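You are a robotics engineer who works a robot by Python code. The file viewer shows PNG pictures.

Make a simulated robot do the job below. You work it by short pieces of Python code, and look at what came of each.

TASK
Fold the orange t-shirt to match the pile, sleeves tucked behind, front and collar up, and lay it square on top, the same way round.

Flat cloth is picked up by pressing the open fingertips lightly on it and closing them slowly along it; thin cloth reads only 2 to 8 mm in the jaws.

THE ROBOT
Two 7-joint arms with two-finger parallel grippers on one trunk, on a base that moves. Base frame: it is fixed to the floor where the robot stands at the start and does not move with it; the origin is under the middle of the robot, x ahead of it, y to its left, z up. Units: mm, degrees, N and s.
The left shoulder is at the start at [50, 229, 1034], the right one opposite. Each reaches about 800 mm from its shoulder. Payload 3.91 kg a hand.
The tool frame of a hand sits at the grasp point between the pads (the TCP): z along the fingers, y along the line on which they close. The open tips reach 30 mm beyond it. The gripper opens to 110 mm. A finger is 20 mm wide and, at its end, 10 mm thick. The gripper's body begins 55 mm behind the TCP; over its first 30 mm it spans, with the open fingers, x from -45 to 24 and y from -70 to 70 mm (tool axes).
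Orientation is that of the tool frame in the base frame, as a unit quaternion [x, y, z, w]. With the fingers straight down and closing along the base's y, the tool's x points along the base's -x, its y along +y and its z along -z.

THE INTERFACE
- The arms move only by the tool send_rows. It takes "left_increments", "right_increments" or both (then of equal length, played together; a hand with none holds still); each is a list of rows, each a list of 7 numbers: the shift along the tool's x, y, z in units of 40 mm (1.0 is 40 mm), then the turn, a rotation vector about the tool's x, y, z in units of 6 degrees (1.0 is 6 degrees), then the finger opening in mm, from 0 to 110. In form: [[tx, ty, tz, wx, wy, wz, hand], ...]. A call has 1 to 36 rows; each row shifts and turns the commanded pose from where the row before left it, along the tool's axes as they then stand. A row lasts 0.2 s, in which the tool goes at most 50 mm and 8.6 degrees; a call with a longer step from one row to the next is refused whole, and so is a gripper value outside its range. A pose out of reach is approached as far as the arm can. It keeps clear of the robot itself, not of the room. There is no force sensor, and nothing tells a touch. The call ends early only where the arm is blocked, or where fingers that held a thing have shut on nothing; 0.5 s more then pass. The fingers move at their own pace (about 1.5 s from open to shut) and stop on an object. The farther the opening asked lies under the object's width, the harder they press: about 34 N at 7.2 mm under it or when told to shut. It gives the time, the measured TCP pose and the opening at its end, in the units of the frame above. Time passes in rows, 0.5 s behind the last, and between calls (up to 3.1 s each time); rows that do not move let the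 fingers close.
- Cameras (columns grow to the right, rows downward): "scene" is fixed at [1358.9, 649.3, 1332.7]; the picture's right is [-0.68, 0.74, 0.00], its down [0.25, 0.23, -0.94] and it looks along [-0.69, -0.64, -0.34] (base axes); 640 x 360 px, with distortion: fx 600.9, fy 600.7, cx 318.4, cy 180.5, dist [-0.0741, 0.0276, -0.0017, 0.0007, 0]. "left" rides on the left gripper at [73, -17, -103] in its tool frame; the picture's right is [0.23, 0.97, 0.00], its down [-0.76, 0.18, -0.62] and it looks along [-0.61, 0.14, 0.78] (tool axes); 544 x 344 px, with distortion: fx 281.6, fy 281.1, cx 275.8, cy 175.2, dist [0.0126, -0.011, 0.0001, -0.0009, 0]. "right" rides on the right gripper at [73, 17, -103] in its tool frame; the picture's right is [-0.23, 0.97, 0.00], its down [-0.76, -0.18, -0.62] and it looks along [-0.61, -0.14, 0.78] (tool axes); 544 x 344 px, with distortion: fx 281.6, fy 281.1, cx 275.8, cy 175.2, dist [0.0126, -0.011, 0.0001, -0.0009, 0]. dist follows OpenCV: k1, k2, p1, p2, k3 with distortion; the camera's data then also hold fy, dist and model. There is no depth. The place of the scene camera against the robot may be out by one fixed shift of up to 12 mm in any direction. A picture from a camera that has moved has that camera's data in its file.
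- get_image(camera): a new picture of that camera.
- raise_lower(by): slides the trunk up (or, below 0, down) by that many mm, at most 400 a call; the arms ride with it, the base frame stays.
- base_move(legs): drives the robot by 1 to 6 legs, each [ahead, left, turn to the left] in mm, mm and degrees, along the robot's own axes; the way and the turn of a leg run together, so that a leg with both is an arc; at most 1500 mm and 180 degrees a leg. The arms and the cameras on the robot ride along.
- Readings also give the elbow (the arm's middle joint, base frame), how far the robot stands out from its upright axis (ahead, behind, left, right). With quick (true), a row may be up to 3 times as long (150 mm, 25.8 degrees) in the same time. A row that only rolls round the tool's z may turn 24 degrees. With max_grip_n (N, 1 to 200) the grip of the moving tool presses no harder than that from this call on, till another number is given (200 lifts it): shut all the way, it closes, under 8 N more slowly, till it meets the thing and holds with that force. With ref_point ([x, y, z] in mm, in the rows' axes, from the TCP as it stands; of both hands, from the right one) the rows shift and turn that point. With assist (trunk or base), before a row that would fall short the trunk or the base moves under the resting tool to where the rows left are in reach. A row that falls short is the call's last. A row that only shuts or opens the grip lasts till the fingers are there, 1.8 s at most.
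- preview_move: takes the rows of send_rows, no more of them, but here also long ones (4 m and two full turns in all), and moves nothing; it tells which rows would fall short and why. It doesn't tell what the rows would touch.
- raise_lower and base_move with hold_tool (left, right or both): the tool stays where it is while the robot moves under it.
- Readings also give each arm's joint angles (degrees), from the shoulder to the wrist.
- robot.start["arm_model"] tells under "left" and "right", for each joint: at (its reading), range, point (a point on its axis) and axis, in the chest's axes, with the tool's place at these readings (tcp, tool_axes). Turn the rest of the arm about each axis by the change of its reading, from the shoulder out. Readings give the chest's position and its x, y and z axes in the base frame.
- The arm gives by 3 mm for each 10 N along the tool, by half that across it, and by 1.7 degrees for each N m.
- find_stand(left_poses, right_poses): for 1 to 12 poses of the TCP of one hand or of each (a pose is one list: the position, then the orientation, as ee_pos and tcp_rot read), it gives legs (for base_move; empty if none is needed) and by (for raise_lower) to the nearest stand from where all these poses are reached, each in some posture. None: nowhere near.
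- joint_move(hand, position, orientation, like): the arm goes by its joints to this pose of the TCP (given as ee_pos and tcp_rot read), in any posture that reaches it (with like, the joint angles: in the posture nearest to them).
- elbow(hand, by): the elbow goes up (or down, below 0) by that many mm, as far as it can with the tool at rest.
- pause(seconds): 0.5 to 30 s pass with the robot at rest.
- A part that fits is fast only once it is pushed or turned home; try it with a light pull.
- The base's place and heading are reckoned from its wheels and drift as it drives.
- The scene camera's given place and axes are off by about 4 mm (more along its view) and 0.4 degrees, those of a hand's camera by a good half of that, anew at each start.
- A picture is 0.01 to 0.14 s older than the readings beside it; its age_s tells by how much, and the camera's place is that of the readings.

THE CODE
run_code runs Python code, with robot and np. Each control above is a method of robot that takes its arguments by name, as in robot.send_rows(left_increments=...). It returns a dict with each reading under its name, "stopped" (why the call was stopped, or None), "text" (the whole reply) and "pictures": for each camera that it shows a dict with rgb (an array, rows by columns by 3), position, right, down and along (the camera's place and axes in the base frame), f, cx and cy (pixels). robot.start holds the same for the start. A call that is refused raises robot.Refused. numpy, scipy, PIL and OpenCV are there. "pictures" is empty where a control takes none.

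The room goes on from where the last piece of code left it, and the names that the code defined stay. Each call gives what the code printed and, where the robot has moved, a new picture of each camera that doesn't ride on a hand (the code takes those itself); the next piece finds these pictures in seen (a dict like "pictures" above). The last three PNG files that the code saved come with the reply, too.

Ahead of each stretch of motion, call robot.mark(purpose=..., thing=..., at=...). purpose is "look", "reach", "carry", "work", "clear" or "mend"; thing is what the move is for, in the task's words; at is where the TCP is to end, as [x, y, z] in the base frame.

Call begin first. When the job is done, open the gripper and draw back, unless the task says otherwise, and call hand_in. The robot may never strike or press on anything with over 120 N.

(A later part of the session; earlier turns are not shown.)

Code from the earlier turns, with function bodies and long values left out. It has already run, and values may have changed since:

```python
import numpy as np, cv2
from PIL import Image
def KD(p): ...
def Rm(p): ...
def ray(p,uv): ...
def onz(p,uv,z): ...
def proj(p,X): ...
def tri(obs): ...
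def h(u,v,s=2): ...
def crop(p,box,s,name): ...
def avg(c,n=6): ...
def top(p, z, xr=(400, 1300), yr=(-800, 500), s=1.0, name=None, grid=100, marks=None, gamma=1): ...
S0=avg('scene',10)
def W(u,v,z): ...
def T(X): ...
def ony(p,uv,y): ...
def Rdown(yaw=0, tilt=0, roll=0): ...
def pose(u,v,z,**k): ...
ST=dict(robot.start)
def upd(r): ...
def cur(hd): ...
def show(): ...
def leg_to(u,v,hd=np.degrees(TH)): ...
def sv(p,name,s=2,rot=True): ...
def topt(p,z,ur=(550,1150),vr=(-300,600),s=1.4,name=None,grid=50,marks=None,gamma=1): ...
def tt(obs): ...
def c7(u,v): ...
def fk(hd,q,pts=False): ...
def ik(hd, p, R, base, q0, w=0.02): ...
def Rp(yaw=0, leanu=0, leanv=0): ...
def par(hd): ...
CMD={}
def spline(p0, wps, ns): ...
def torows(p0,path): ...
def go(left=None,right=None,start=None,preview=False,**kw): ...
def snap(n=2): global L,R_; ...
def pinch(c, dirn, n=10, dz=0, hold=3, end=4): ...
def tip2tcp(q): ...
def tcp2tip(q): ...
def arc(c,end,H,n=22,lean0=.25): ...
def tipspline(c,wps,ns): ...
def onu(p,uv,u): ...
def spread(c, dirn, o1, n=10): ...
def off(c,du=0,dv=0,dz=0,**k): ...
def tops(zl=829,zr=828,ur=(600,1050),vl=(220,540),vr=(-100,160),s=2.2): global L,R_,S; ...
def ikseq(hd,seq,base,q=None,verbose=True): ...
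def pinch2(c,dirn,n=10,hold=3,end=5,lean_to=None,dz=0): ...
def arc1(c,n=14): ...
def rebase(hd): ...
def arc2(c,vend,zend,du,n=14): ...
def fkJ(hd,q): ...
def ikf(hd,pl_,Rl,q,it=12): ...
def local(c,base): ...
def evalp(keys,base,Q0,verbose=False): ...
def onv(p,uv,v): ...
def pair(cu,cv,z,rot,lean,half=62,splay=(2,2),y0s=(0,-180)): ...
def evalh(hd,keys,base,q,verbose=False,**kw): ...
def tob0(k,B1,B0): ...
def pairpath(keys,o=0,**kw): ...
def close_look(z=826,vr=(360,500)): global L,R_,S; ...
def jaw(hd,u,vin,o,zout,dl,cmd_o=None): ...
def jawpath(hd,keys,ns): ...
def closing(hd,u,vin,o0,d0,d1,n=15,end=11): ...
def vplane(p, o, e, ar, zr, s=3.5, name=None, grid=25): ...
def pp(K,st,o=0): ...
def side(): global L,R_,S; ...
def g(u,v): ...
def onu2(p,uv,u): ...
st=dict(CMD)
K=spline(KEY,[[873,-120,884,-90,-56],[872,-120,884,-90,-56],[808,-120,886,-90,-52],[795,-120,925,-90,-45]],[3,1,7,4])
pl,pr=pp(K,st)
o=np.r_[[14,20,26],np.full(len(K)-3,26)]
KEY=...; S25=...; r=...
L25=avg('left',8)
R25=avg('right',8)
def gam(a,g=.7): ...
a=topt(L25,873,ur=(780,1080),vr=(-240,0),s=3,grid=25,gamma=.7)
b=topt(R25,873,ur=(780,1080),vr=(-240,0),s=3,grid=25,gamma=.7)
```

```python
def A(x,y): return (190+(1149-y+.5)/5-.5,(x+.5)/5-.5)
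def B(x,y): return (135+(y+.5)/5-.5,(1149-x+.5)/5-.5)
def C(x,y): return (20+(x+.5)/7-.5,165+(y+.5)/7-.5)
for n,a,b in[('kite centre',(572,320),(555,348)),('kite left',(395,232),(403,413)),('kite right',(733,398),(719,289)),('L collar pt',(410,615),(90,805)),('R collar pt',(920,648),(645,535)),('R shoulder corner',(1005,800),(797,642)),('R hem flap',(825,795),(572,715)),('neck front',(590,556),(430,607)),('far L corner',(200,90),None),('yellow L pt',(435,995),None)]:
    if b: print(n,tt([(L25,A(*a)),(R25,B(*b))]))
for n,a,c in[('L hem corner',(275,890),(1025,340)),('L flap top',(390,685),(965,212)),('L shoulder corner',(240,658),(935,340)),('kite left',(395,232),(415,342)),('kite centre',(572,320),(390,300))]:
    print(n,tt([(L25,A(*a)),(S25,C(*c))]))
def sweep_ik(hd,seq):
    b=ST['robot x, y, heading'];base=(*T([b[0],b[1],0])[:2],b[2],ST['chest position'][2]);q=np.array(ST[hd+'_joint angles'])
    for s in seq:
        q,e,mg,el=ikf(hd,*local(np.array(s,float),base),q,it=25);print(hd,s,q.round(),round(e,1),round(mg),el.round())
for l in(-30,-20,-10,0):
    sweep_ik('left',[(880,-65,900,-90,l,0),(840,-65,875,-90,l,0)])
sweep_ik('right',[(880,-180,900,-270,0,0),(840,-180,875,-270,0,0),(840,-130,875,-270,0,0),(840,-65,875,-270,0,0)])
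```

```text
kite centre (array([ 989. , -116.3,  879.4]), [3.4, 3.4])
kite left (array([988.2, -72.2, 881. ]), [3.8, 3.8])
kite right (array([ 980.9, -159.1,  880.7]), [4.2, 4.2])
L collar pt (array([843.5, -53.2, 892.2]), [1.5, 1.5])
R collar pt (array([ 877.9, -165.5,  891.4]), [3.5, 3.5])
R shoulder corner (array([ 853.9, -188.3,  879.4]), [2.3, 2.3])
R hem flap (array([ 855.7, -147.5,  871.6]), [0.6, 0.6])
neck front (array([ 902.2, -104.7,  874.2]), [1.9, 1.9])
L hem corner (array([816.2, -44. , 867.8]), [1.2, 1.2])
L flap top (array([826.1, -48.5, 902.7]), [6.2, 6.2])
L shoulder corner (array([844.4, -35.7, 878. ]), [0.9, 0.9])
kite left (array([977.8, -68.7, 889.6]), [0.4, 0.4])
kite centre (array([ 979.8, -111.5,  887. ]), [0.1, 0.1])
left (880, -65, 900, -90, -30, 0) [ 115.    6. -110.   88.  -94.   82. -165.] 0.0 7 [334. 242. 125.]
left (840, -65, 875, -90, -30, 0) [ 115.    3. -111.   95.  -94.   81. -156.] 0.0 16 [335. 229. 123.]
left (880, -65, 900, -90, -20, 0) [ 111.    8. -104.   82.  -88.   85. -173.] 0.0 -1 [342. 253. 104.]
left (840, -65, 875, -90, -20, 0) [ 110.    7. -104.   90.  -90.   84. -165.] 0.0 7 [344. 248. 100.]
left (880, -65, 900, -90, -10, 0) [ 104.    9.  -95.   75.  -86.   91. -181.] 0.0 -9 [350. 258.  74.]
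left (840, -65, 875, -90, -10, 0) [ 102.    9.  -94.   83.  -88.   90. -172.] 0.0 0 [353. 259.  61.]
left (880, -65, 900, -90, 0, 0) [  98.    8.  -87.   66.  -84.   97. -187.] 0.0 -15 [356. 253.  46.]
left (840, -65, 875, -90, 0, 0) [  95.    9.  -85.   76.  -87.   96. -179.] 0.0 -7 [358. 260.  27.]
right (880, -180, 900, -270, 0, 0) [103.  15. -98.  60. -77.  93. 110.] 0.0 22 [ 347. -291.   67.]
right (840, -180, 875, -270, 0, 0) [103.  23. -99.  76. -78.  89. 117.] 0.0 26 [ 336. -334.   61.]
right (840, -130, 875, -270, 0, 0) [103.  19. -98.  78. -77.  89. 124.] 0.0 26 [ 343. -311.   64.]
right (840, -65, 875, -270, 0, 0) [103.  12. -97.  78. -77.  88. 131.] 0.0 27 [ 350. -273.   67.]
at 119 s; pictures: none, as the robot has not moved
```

```python
st=dict(CMD)
a=tcp2tip(st['left']);b=tcp2tip(st['right']);print(a,b)
pl=tipspline(st['left'],[[770,50,975,-72,-30,0,50],[750,170,1000,-45,-15,0,80]],[8,8])
pr=tipspline(st['right'],[[850,-176,935,-270,-22,0,12],[911,-170,900,-270,0,0,6],[912,-170,861,-270,0,0,6]],[5,6,5])
r=go(pl,pr,start=st,preview=True)
if 'every row' in r['text']:
    robot.mark(purpose='reach',thing='rumpled right shoulder of the folded orange t-shirt',at=list(W(*pr[-1][:3])))
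    r=go(pl,pr,start=st)
    R26=avg('right',4);S26=avg('scene',5)
    Image.fromarray(gam(R26['rgb'])).resize((1088,688),Image.BICUBIC).save('a.png')
    Image.fromarray(gam(vplane(S26,(0,-35),(-1,0),(-1100,-740),(800,1020),s=3.6))).save('b.png')
```

```text
[795.  -59.5 925.  -90.  -45.    1.5  26. ] [ 795.  -180.5  925.  -270.   -45.    -1.5   26. ]
left 16 max step 20.6 5.1
right 16 max step 17.7 6.0
every row is in reach
left 16 max step 20.6 5.1
right 16 max step 17.7 6.0
left at [ 741.3  170.  1029.5  -45.2  -15.2    0.    79.2] err [-1.   0.   0.5 -0.2 -0.2  0.  -0.8] q [ 131.   48.  -91.  131.  -64.   99. -118.]
right at [ 910.6 -170.4  900.3   89.9   -0.2   -0.     4.1] err [ -1.4  -0.4   9.3 359.9  -0.2  -0.   -1.9] q [ 98.   7. -97.  47. -80.  92. 105.]
at 124 s; pictures: scene, a.png, b.png
```

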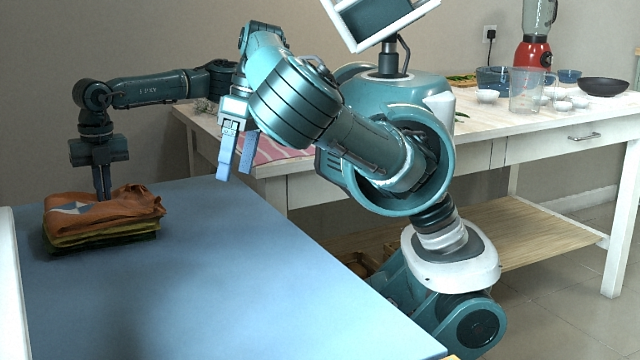

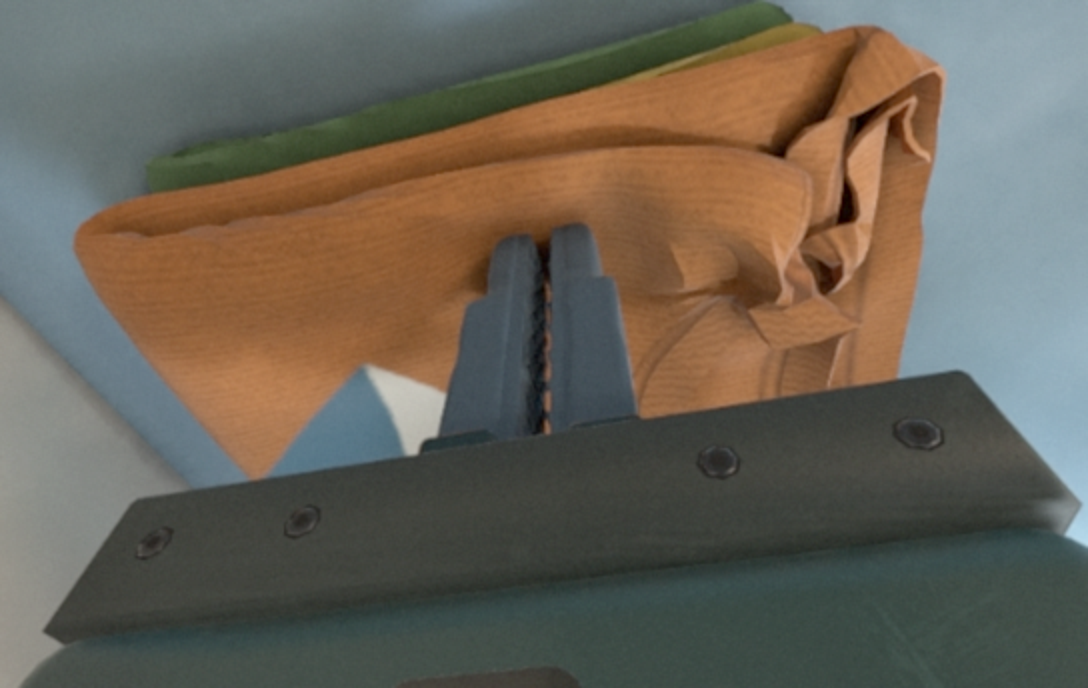

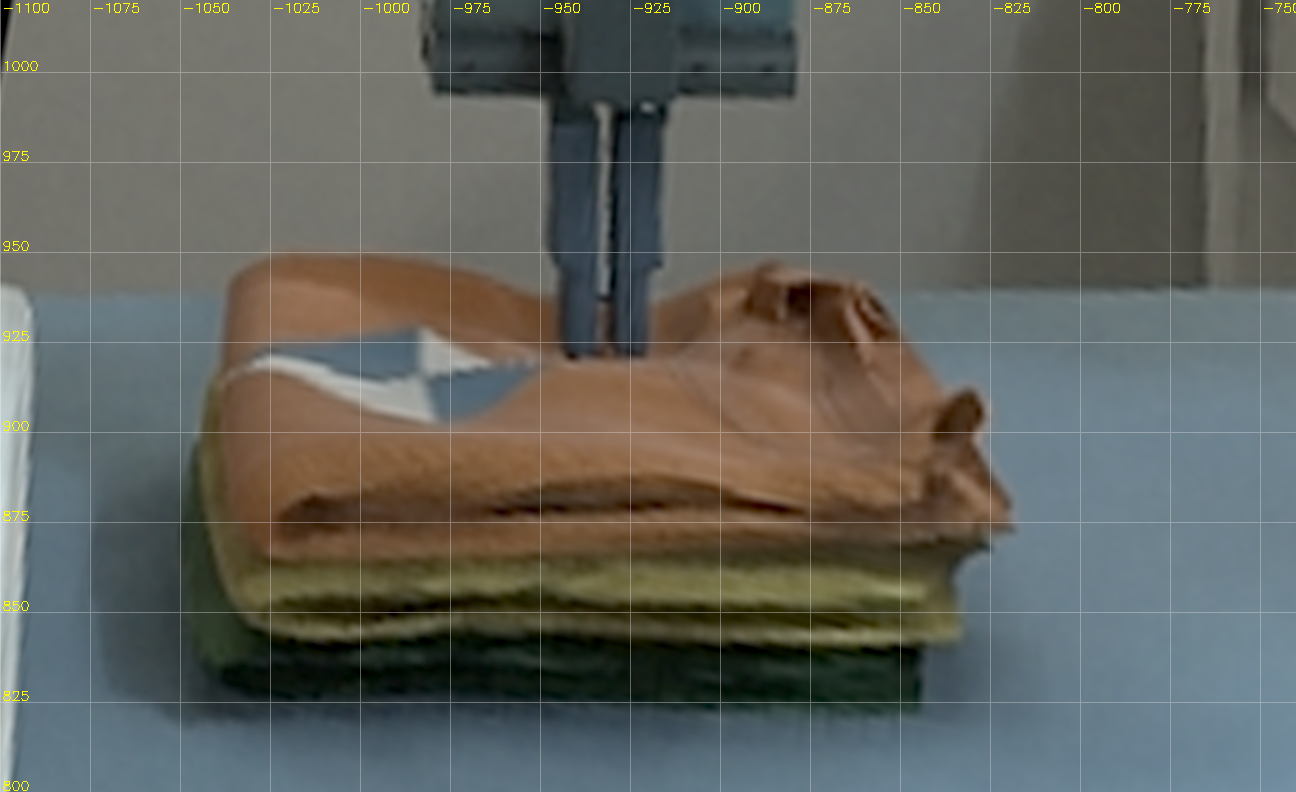

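```python
def iron(v,upin,o,zpin,dl):
    l=np.arcsin(dl/(o+10))
    return tip2tcp([upin-o/2,v,zpin+(o/2+10)*np.sin(l),-270,np.degrees(l),0,o])
def ironpath(keys,ns): return np.array([iron(*k) for k in spline(keys[0],keys[1:],ns)])
st=dict(CMD)
ks=[[-170,915,6,861,0],[-170,915,6,870.5,.5],[-170,915,20,869,2],[-169,915,35,867.5,2],[-167,915,60,867.5,0.5]]
pr=ironpath(ks,[2,3,3,5])
robot.mark(purpose='work',thing='smooth the right shoulder of the folded orange t-shirt',at=list(W(865,-167,898)))
r=go(None,pr,start=st)
def look2(z=873):
    global R_,S
    R_=avg('right',4);S=avg('scene',5)
    Image.fromarray(gam(R_['rgb'])).resize((1088,688),Image.BICUBIC).save('a.png')
    Image.fromarray(gam(vplane(S,(0,-35),(-1,0),(-1100,-740),(800,1020),s=3.6))).save('b.png')
    topt(R_,z,ur=(780,1080),vr=(-240,0),s=3,grid=25,gamma=.7,name='c.png')
look2()
```

```text
right 13 max step 5.0 1.4
right at [ 885.5 -168.2  901.3   89.9    0.1    0.2   60.2] err [  0.3  -1.2   3.5 359.9  -0.3   0.2   0.2] q [100.  13. -97.  59. -80.  91. 111.]
at 127 s; pictures: scene, a.png, b.png, c.png
```

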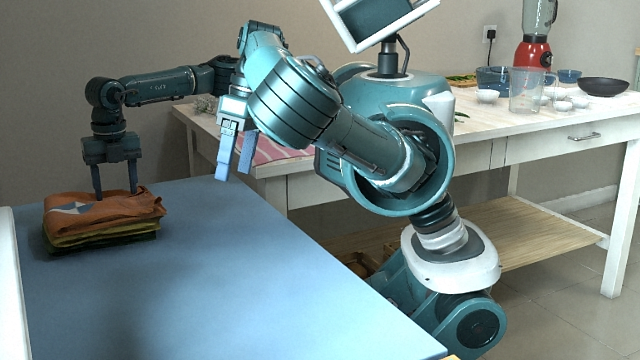

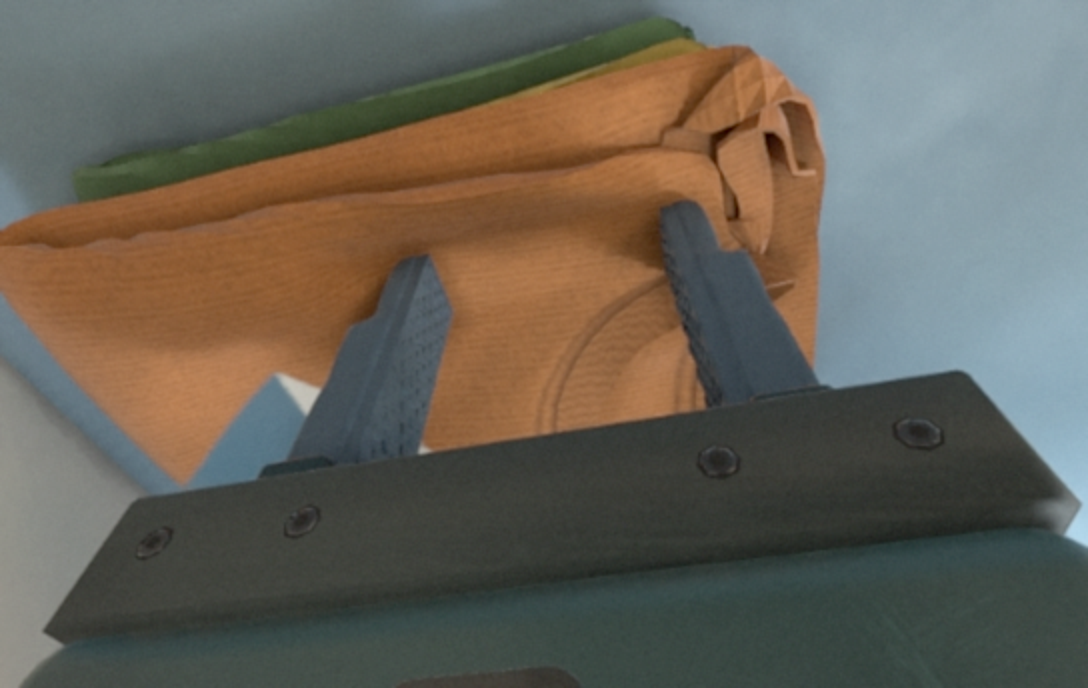

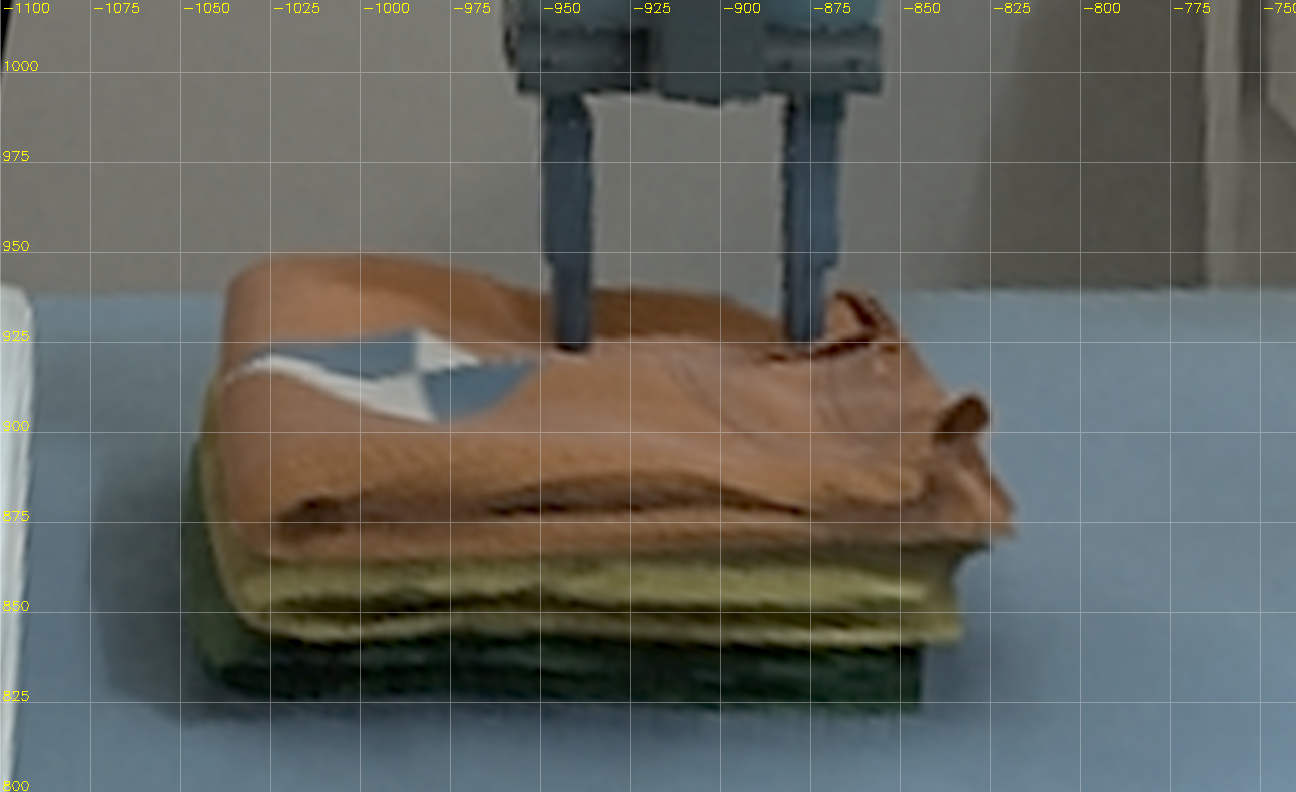

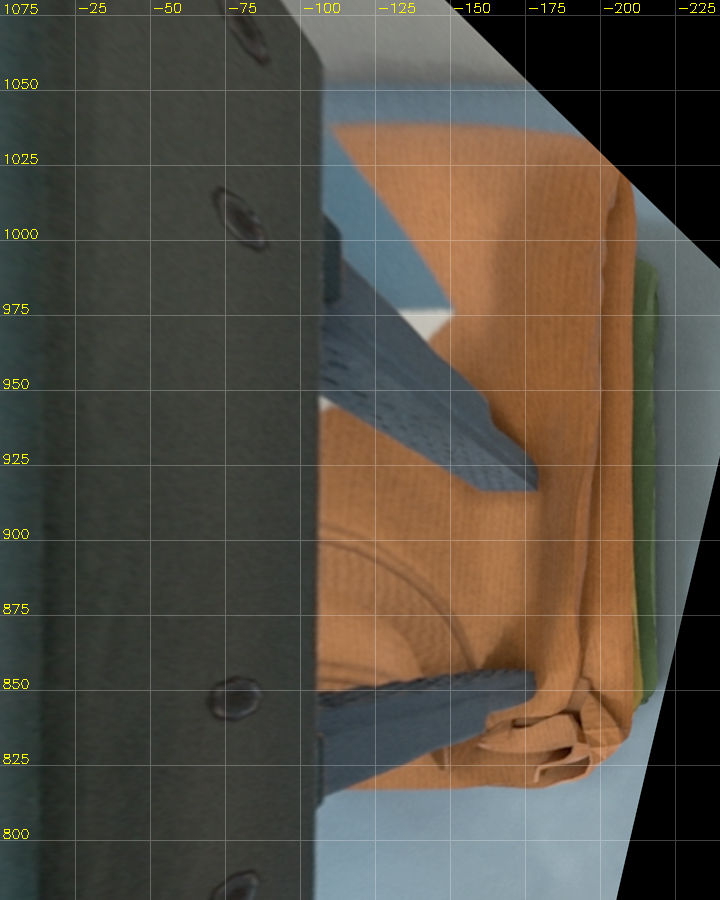

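```python
st=dict(CMD)
ks=[[-167,915,60,867.5,0.5],[-170,915,80,868,-1],[-172,915,104,868,-2.5]]
pr=ironpath(ks,[4,5])
r=go(None,pr,start=st)
Ra=avg('right',2);Image.fromarray(gam(Ra['rgb'])).resize((1088,688),Image.BICUBIC).save('d.png')
st=dict(CMD)
pr=tipspline(st['right'],[[866,-168,905,-270,0,0,100],[892,-100,912,-270,0,0,30],[901,-64,895,-270,0,0,6],[902,-64,868.5,-270,0,0,6]],[3,5,3,4])
r=go(None,pr,start=st,preview=True)
if 'every row' in r['text']:
    robot.mark(purpose='reach',thing='rumpled left shoulder of the folded orange t-shirt',at=list(W(*pr[-1][:3])))
    r=go(None,pr,start=st)
    look2()
```

```text
right 9 max step 3.6 0.3
right at [ 863.2 -171.6  899.1   90.2   -1.6   -0.3  102.3] err [  0.8   0.4   2.5 360.2  -0.3  -0.3  -1.7] q [100.  19. -96.  70. -81.  89. 116.]
right 15 max step 18.3 0.6
every row is in reach
right 15 max step 18.3 0.6
right at [901.9 -64.  900.9  90.1  -0.3   0.    6. ] err [ -0.1  -0.    2.4 360.1  -0.3   0.    0. ] q [ 99.   0. -96.  55. -79.  91. 120.]
at 133 s; pictures: scene, a.png, b.png, c.png
```

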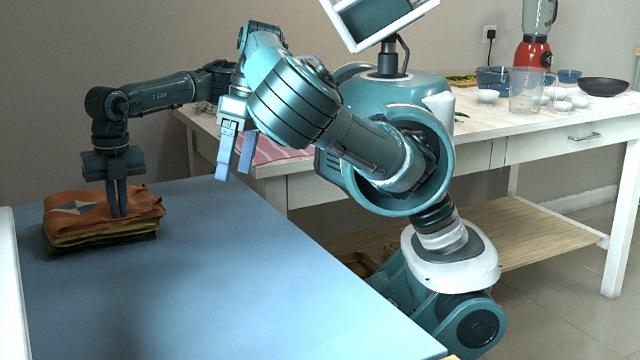

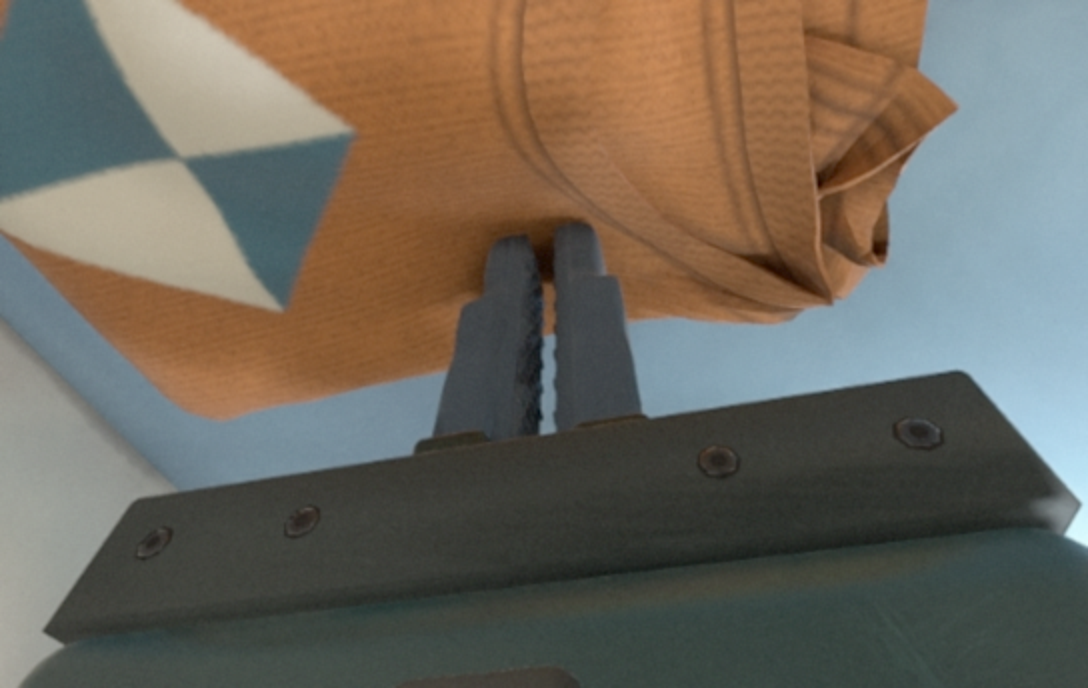

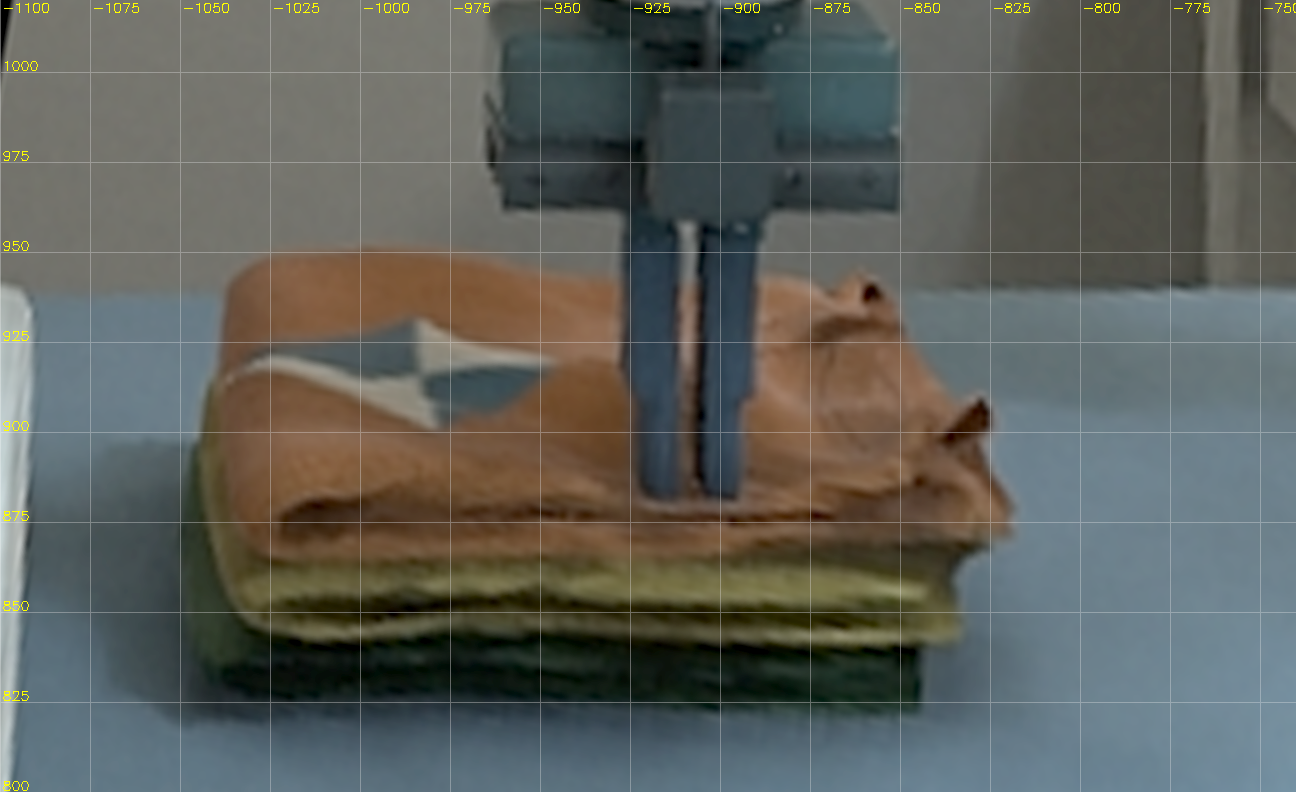

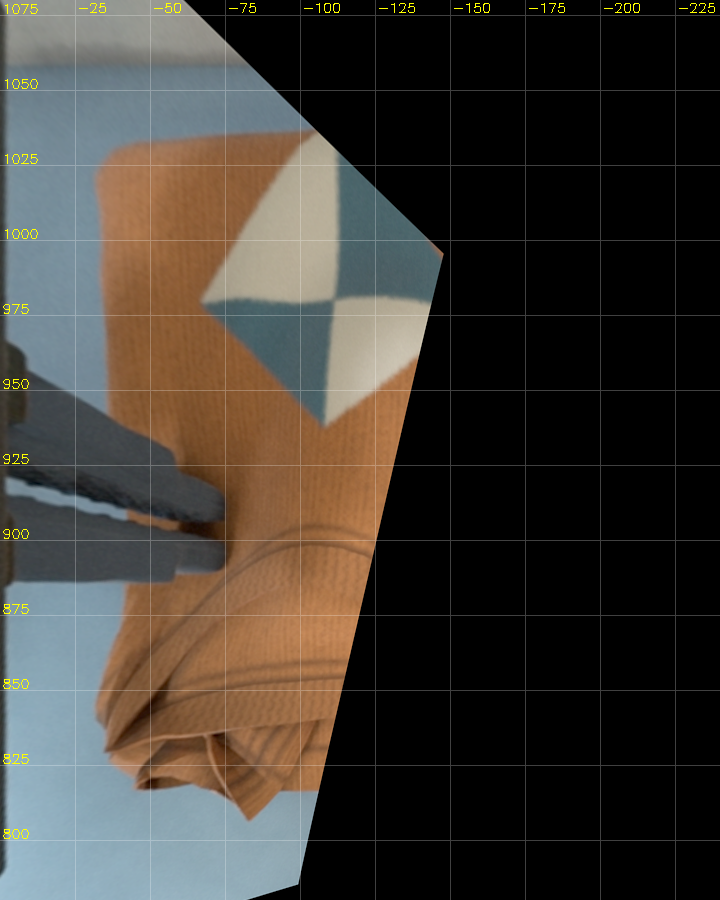

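```python
st=dict(CMD)
ks=[[-64,905,6,868.5,0],[-64,905,6,870,.5],[-64,905,20,869,2],[-64,905,40,868,1.5],[-66,905,65,868,0],[-72,905,100,868,-3]]
pr=ironpath(ks,[1,3,3,4,7])
robot.mark(purpose='work',thing='smooth the left shoulder of the folded orange t-shirt',at=list(W(855,-72,897)))
r=go(None,pr,start=st)
Ra=avg('right',2);Image.fromarray(gam(Ra['rgb'])).resize((1088,688),Image.BICUBIC).save('d.png')
st=dict(CMD)
pr=tipspline(st['right'],[[857,-74,905,-270,0,0,100],[868,-140,1010,-270,0,0,110]],[3,7])
robot.mark(purpose='clear',thing='folded orange t-shirt on the pile',at=list(W(*pr[-1][:3])))
r=go(None,pr,start=st)
look2()
```

```text
right 18 max step 3.9 1.8
right at [854.5 -71.  897.8  90.2  -2.2  -0.1  98.8] err [  0.4   1.    1.4 360.2  -0.6  -0.1  -1.2] q [100.  11. -96.  76. -80.  88. 130.]
right 10 max step 23.8 0.8
right at [ 867.3 -140.9 1040.2   90.1    0.3   -0.4  108. ] err [ -0.7  -0.9   0.2 360.1   0.3  -0.4  -2. ] q [112.   9. -90.  54. -74. 105. 112.]
at 139 s; pictures: scene, a.png, b.png, c.png
```

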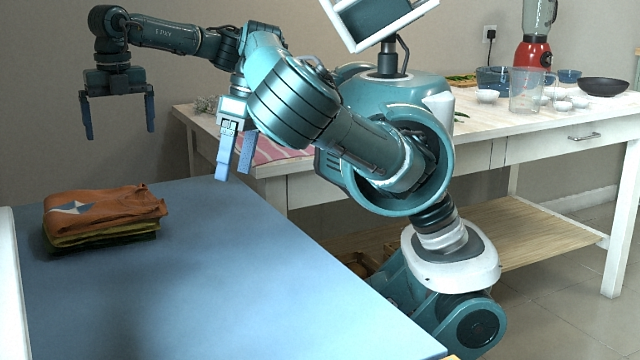

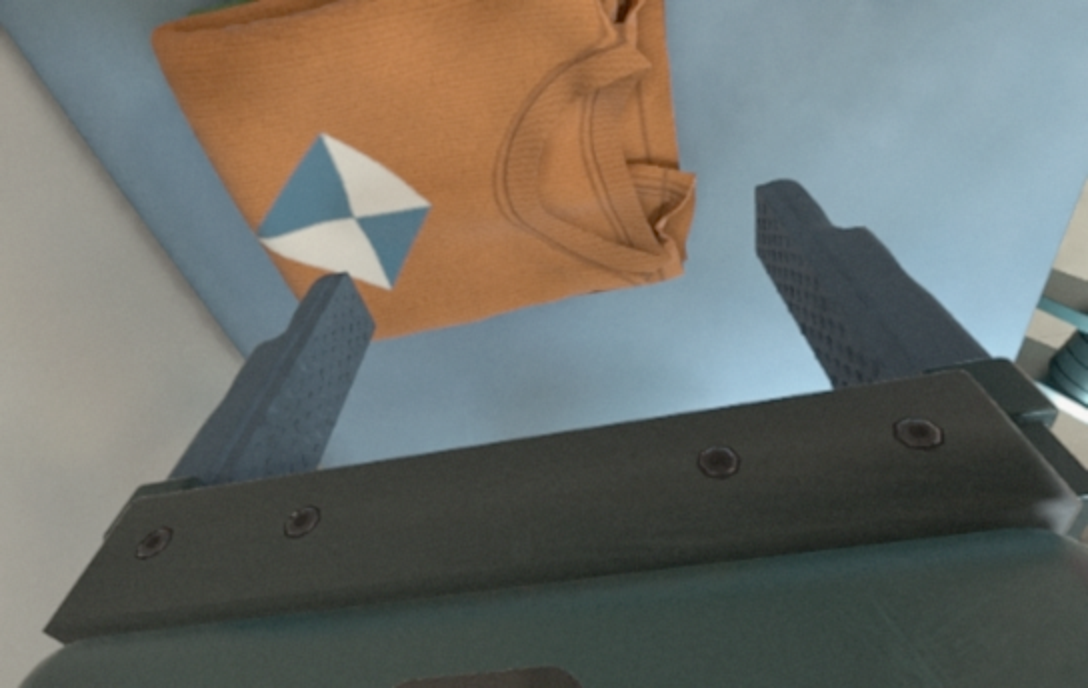

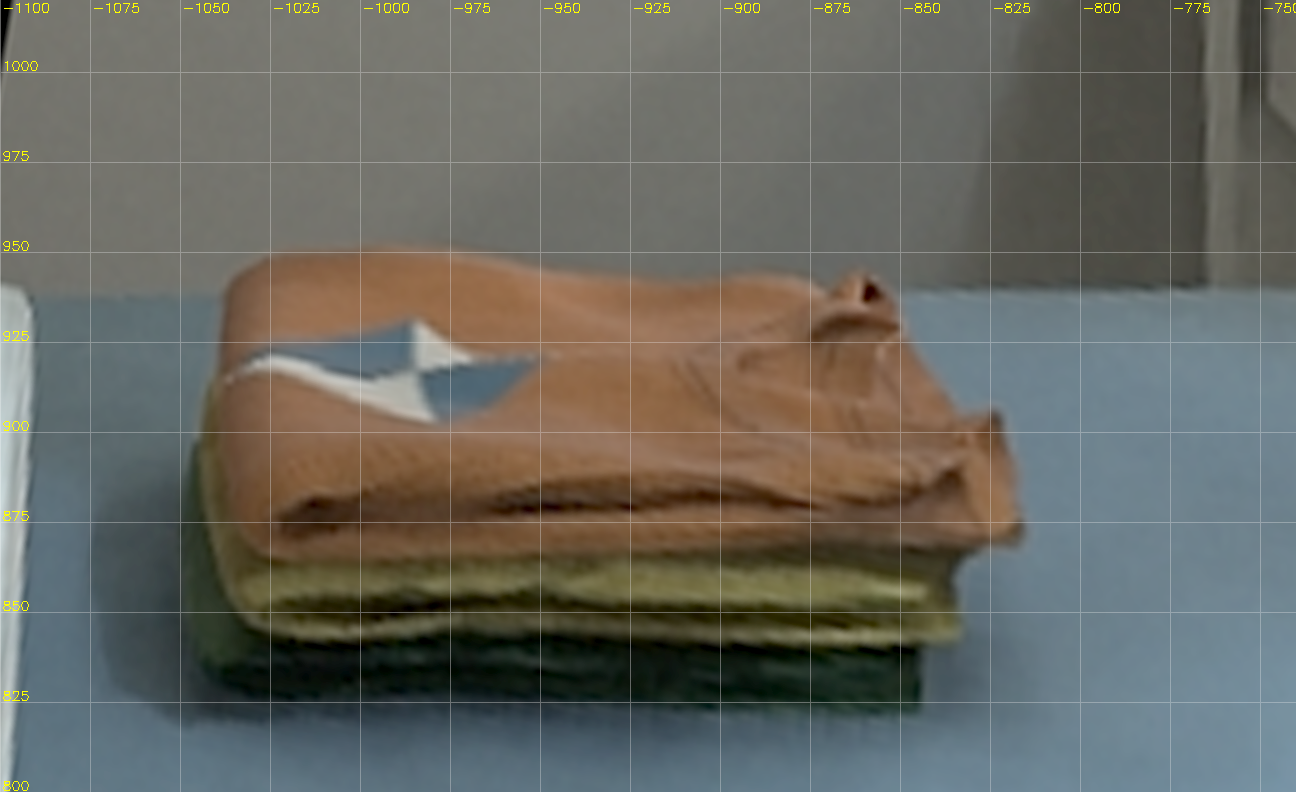

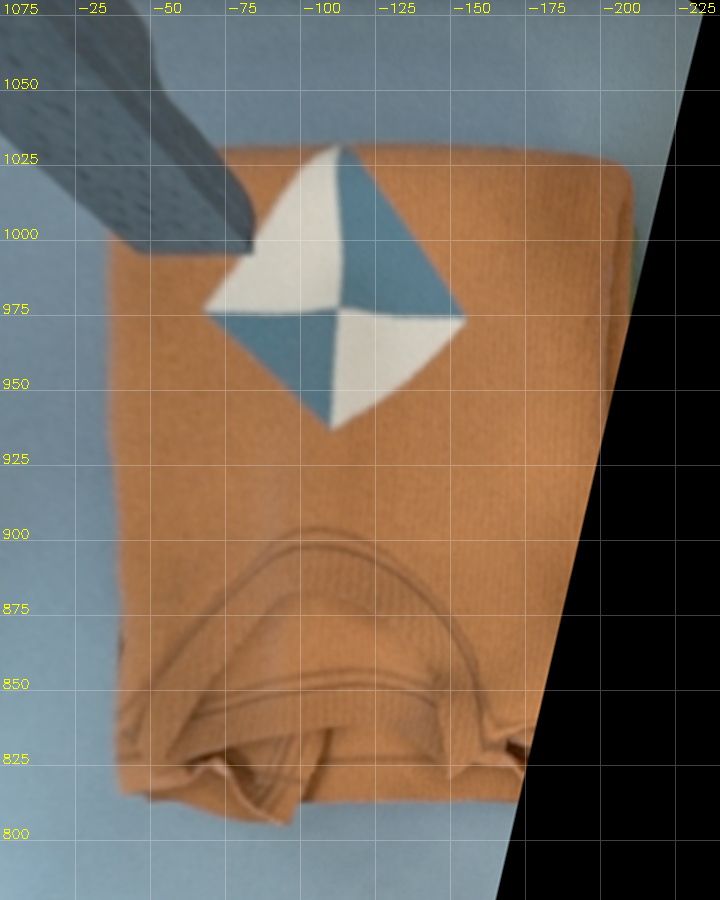

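```python
st=dict(CMD)
pr=tipspline(st['right'],[[750,-185,1025,-265,-12,0,110]],[7]);pl=spline(st['left'],[off(st['left'],o=110)],[7])
r=go(pl,pr,start=st,preview=True)
if 'every row' in r['text']:
    robot.mark(purpose='clear',thing='folded orange t-shirt on the pile',at=list(W(*pr[-1][:3])))
    r=go(pl,pr,start=st);show()
RF=avg('right',5);LF=avg('left',5);SF=avg('scene',8)
a=topt(RF,872,ur=(770,1090),vr=(-250,10),s=2.6,grid=25,gamma=.7);b=topt(LF,872,ur=(770,1090),vr=(-250,10),s=2.6,grid=25,gamma=.7)
Image.fromarray(np.hstack([b,a])).save('a.png')
ims=[gam(Image.fromarray(p['rgb']).crop((20,170,200,270)).resize((1080,600),Image.BICUBIC)) for p in(S0,SF)]
Image.fromarray(np.vstack(ims)).save('b.png')
d=np.abs(S0['rgb'].astype(int)-SF['rgb']).sum(2);Image.fromarray(np.clip(d*2,0,255).astype(np.uint8)).resize((1280,720)).save('c.png')
```

```text
left 7 max step 0.0 0.0
right 7 max step 28.3 2.8
every row is in reach
left 7 max step 0.0 0.0
right 7 max step 28.3 2.8
left at [ 741.3  169.9 1030.2  -44.7  -15.    -0.2  108.1] err [-0.9 -0.1  1.2  0.3  0.  -0.2 -1.9] q [ 131.   47.  -91.  131.  -64.   99. -117.]
right at [ 743.1 -184.7 1054.1   94.9  -11.9   -0.   108. ] err [ -0.7   0.3  -0.2 359.9   0.1  -0.   -2. ] q [116.  41. -86.  99. -73.  97. 122.]
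left uvz [ 741.3  169.9 1030.2] yaw,tilt,roll [-45.7  10.5  10.8] open 108.1 q [130.8, 47.4, -90.6, 131.0, -64.1, 98.7, -117.3] elb [ 775.3  457.  1179.9]
right uvz [ 743.1 -184.7 1054.1] yaw,tilt,roll [ 94.8  -1.  -11.8] open 108.0 q [116.5, 40.6, -86.4, 99.2, -73.3, 97.4, 122.3] elb [ 470.1 -348.8 1146. ]
base [394.8 143.1] -43.8 chest 1033.6 stopped None t 141.4 [520.0, 300.0, 500.0, 480.0]
at 141 s; pictures: scene, a.png, b.png, c.png
```

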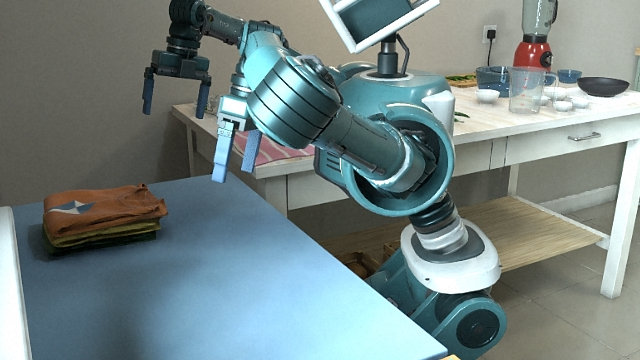

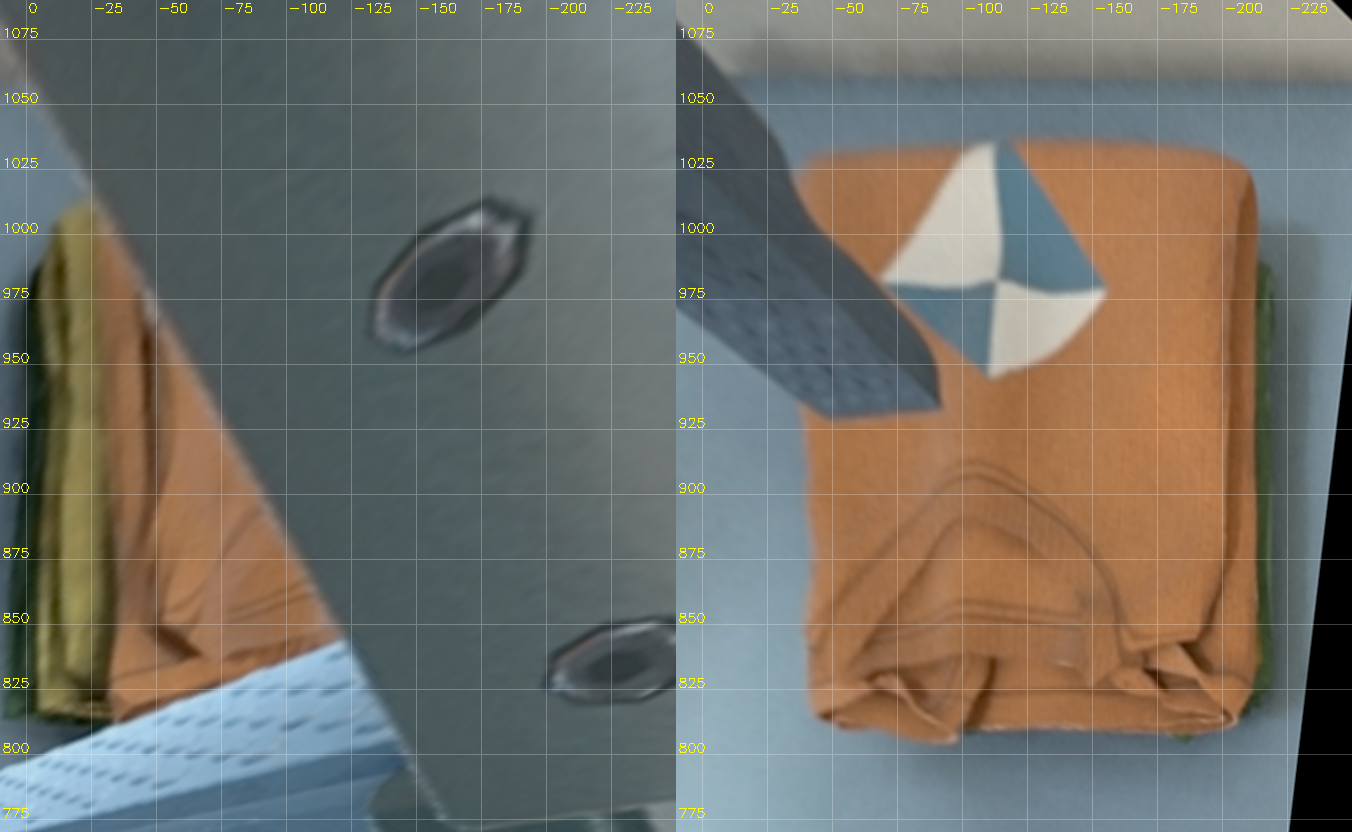

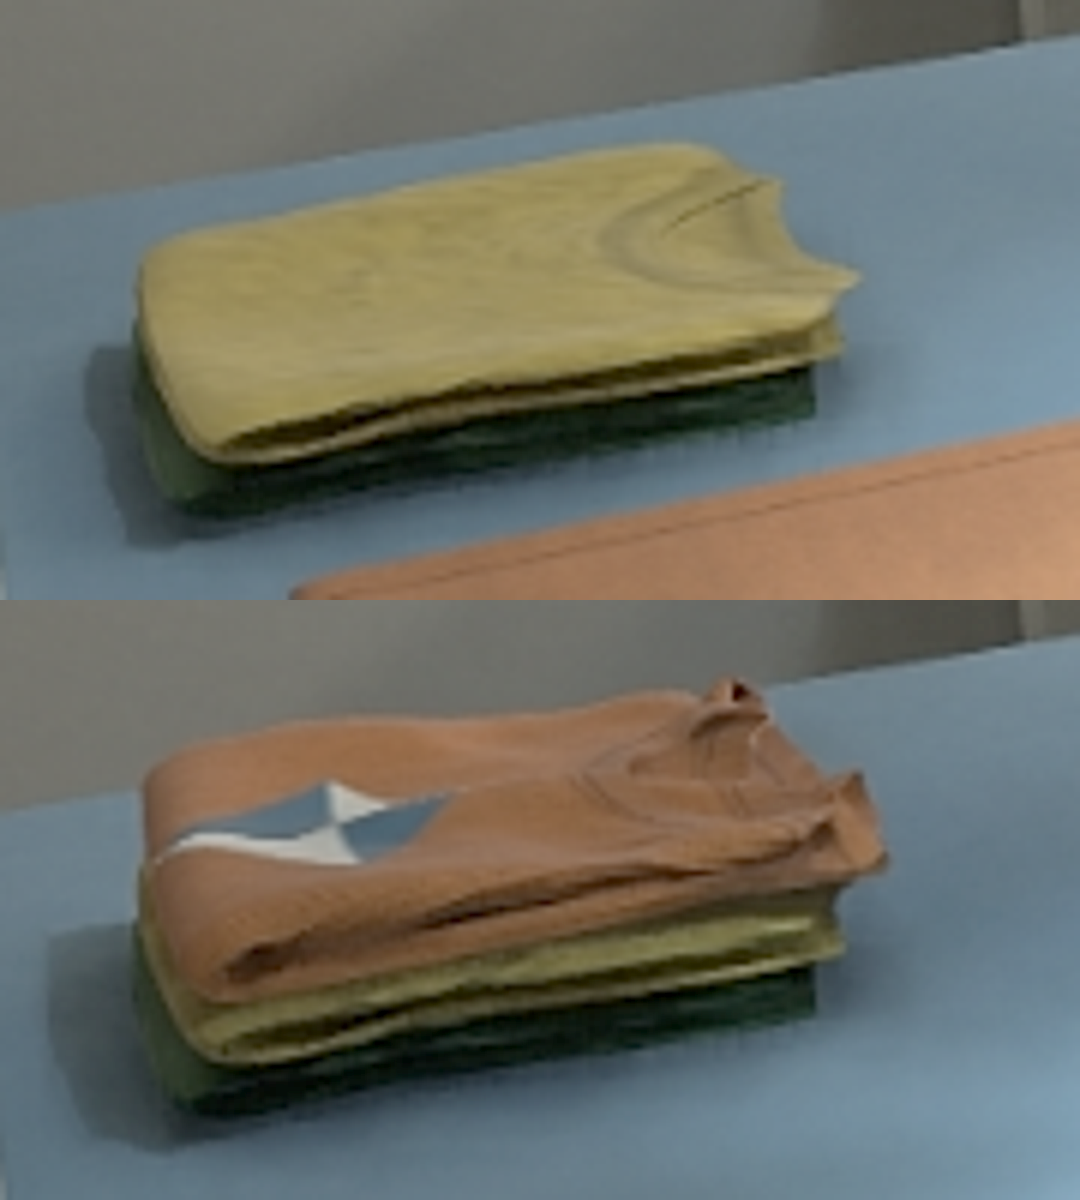

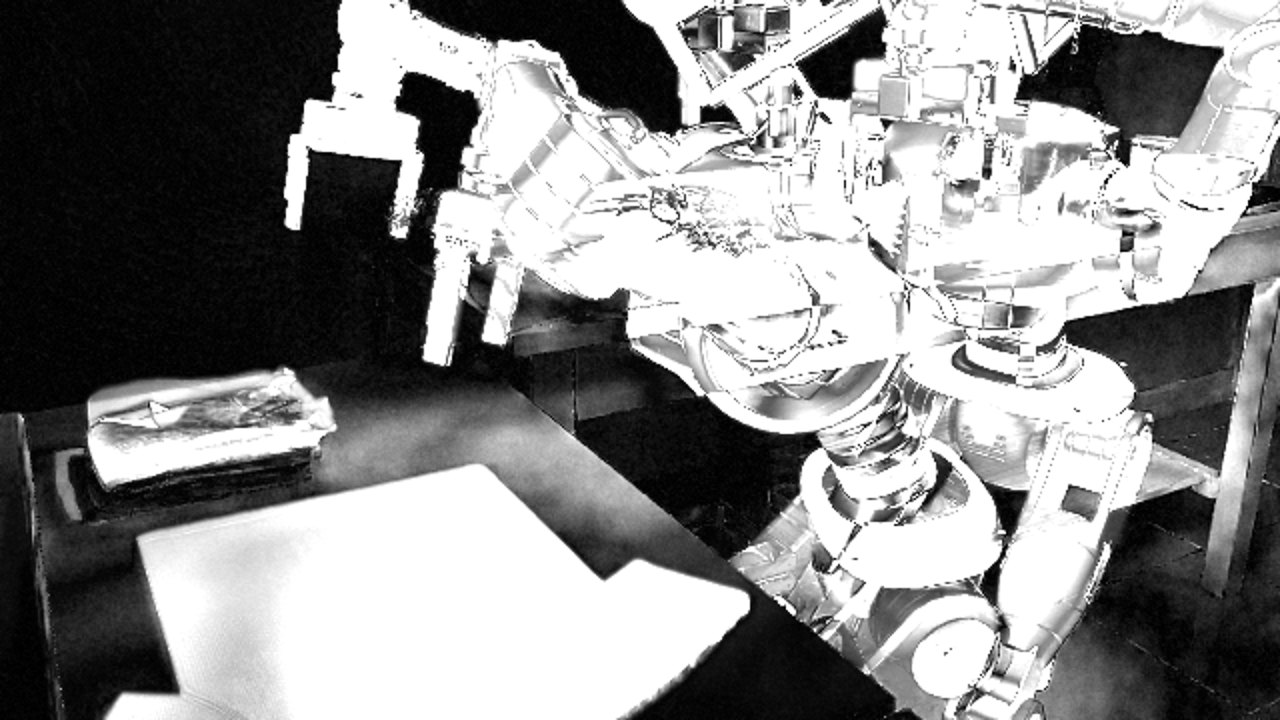

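Request:
hand_in()

```text
Handed in.
```

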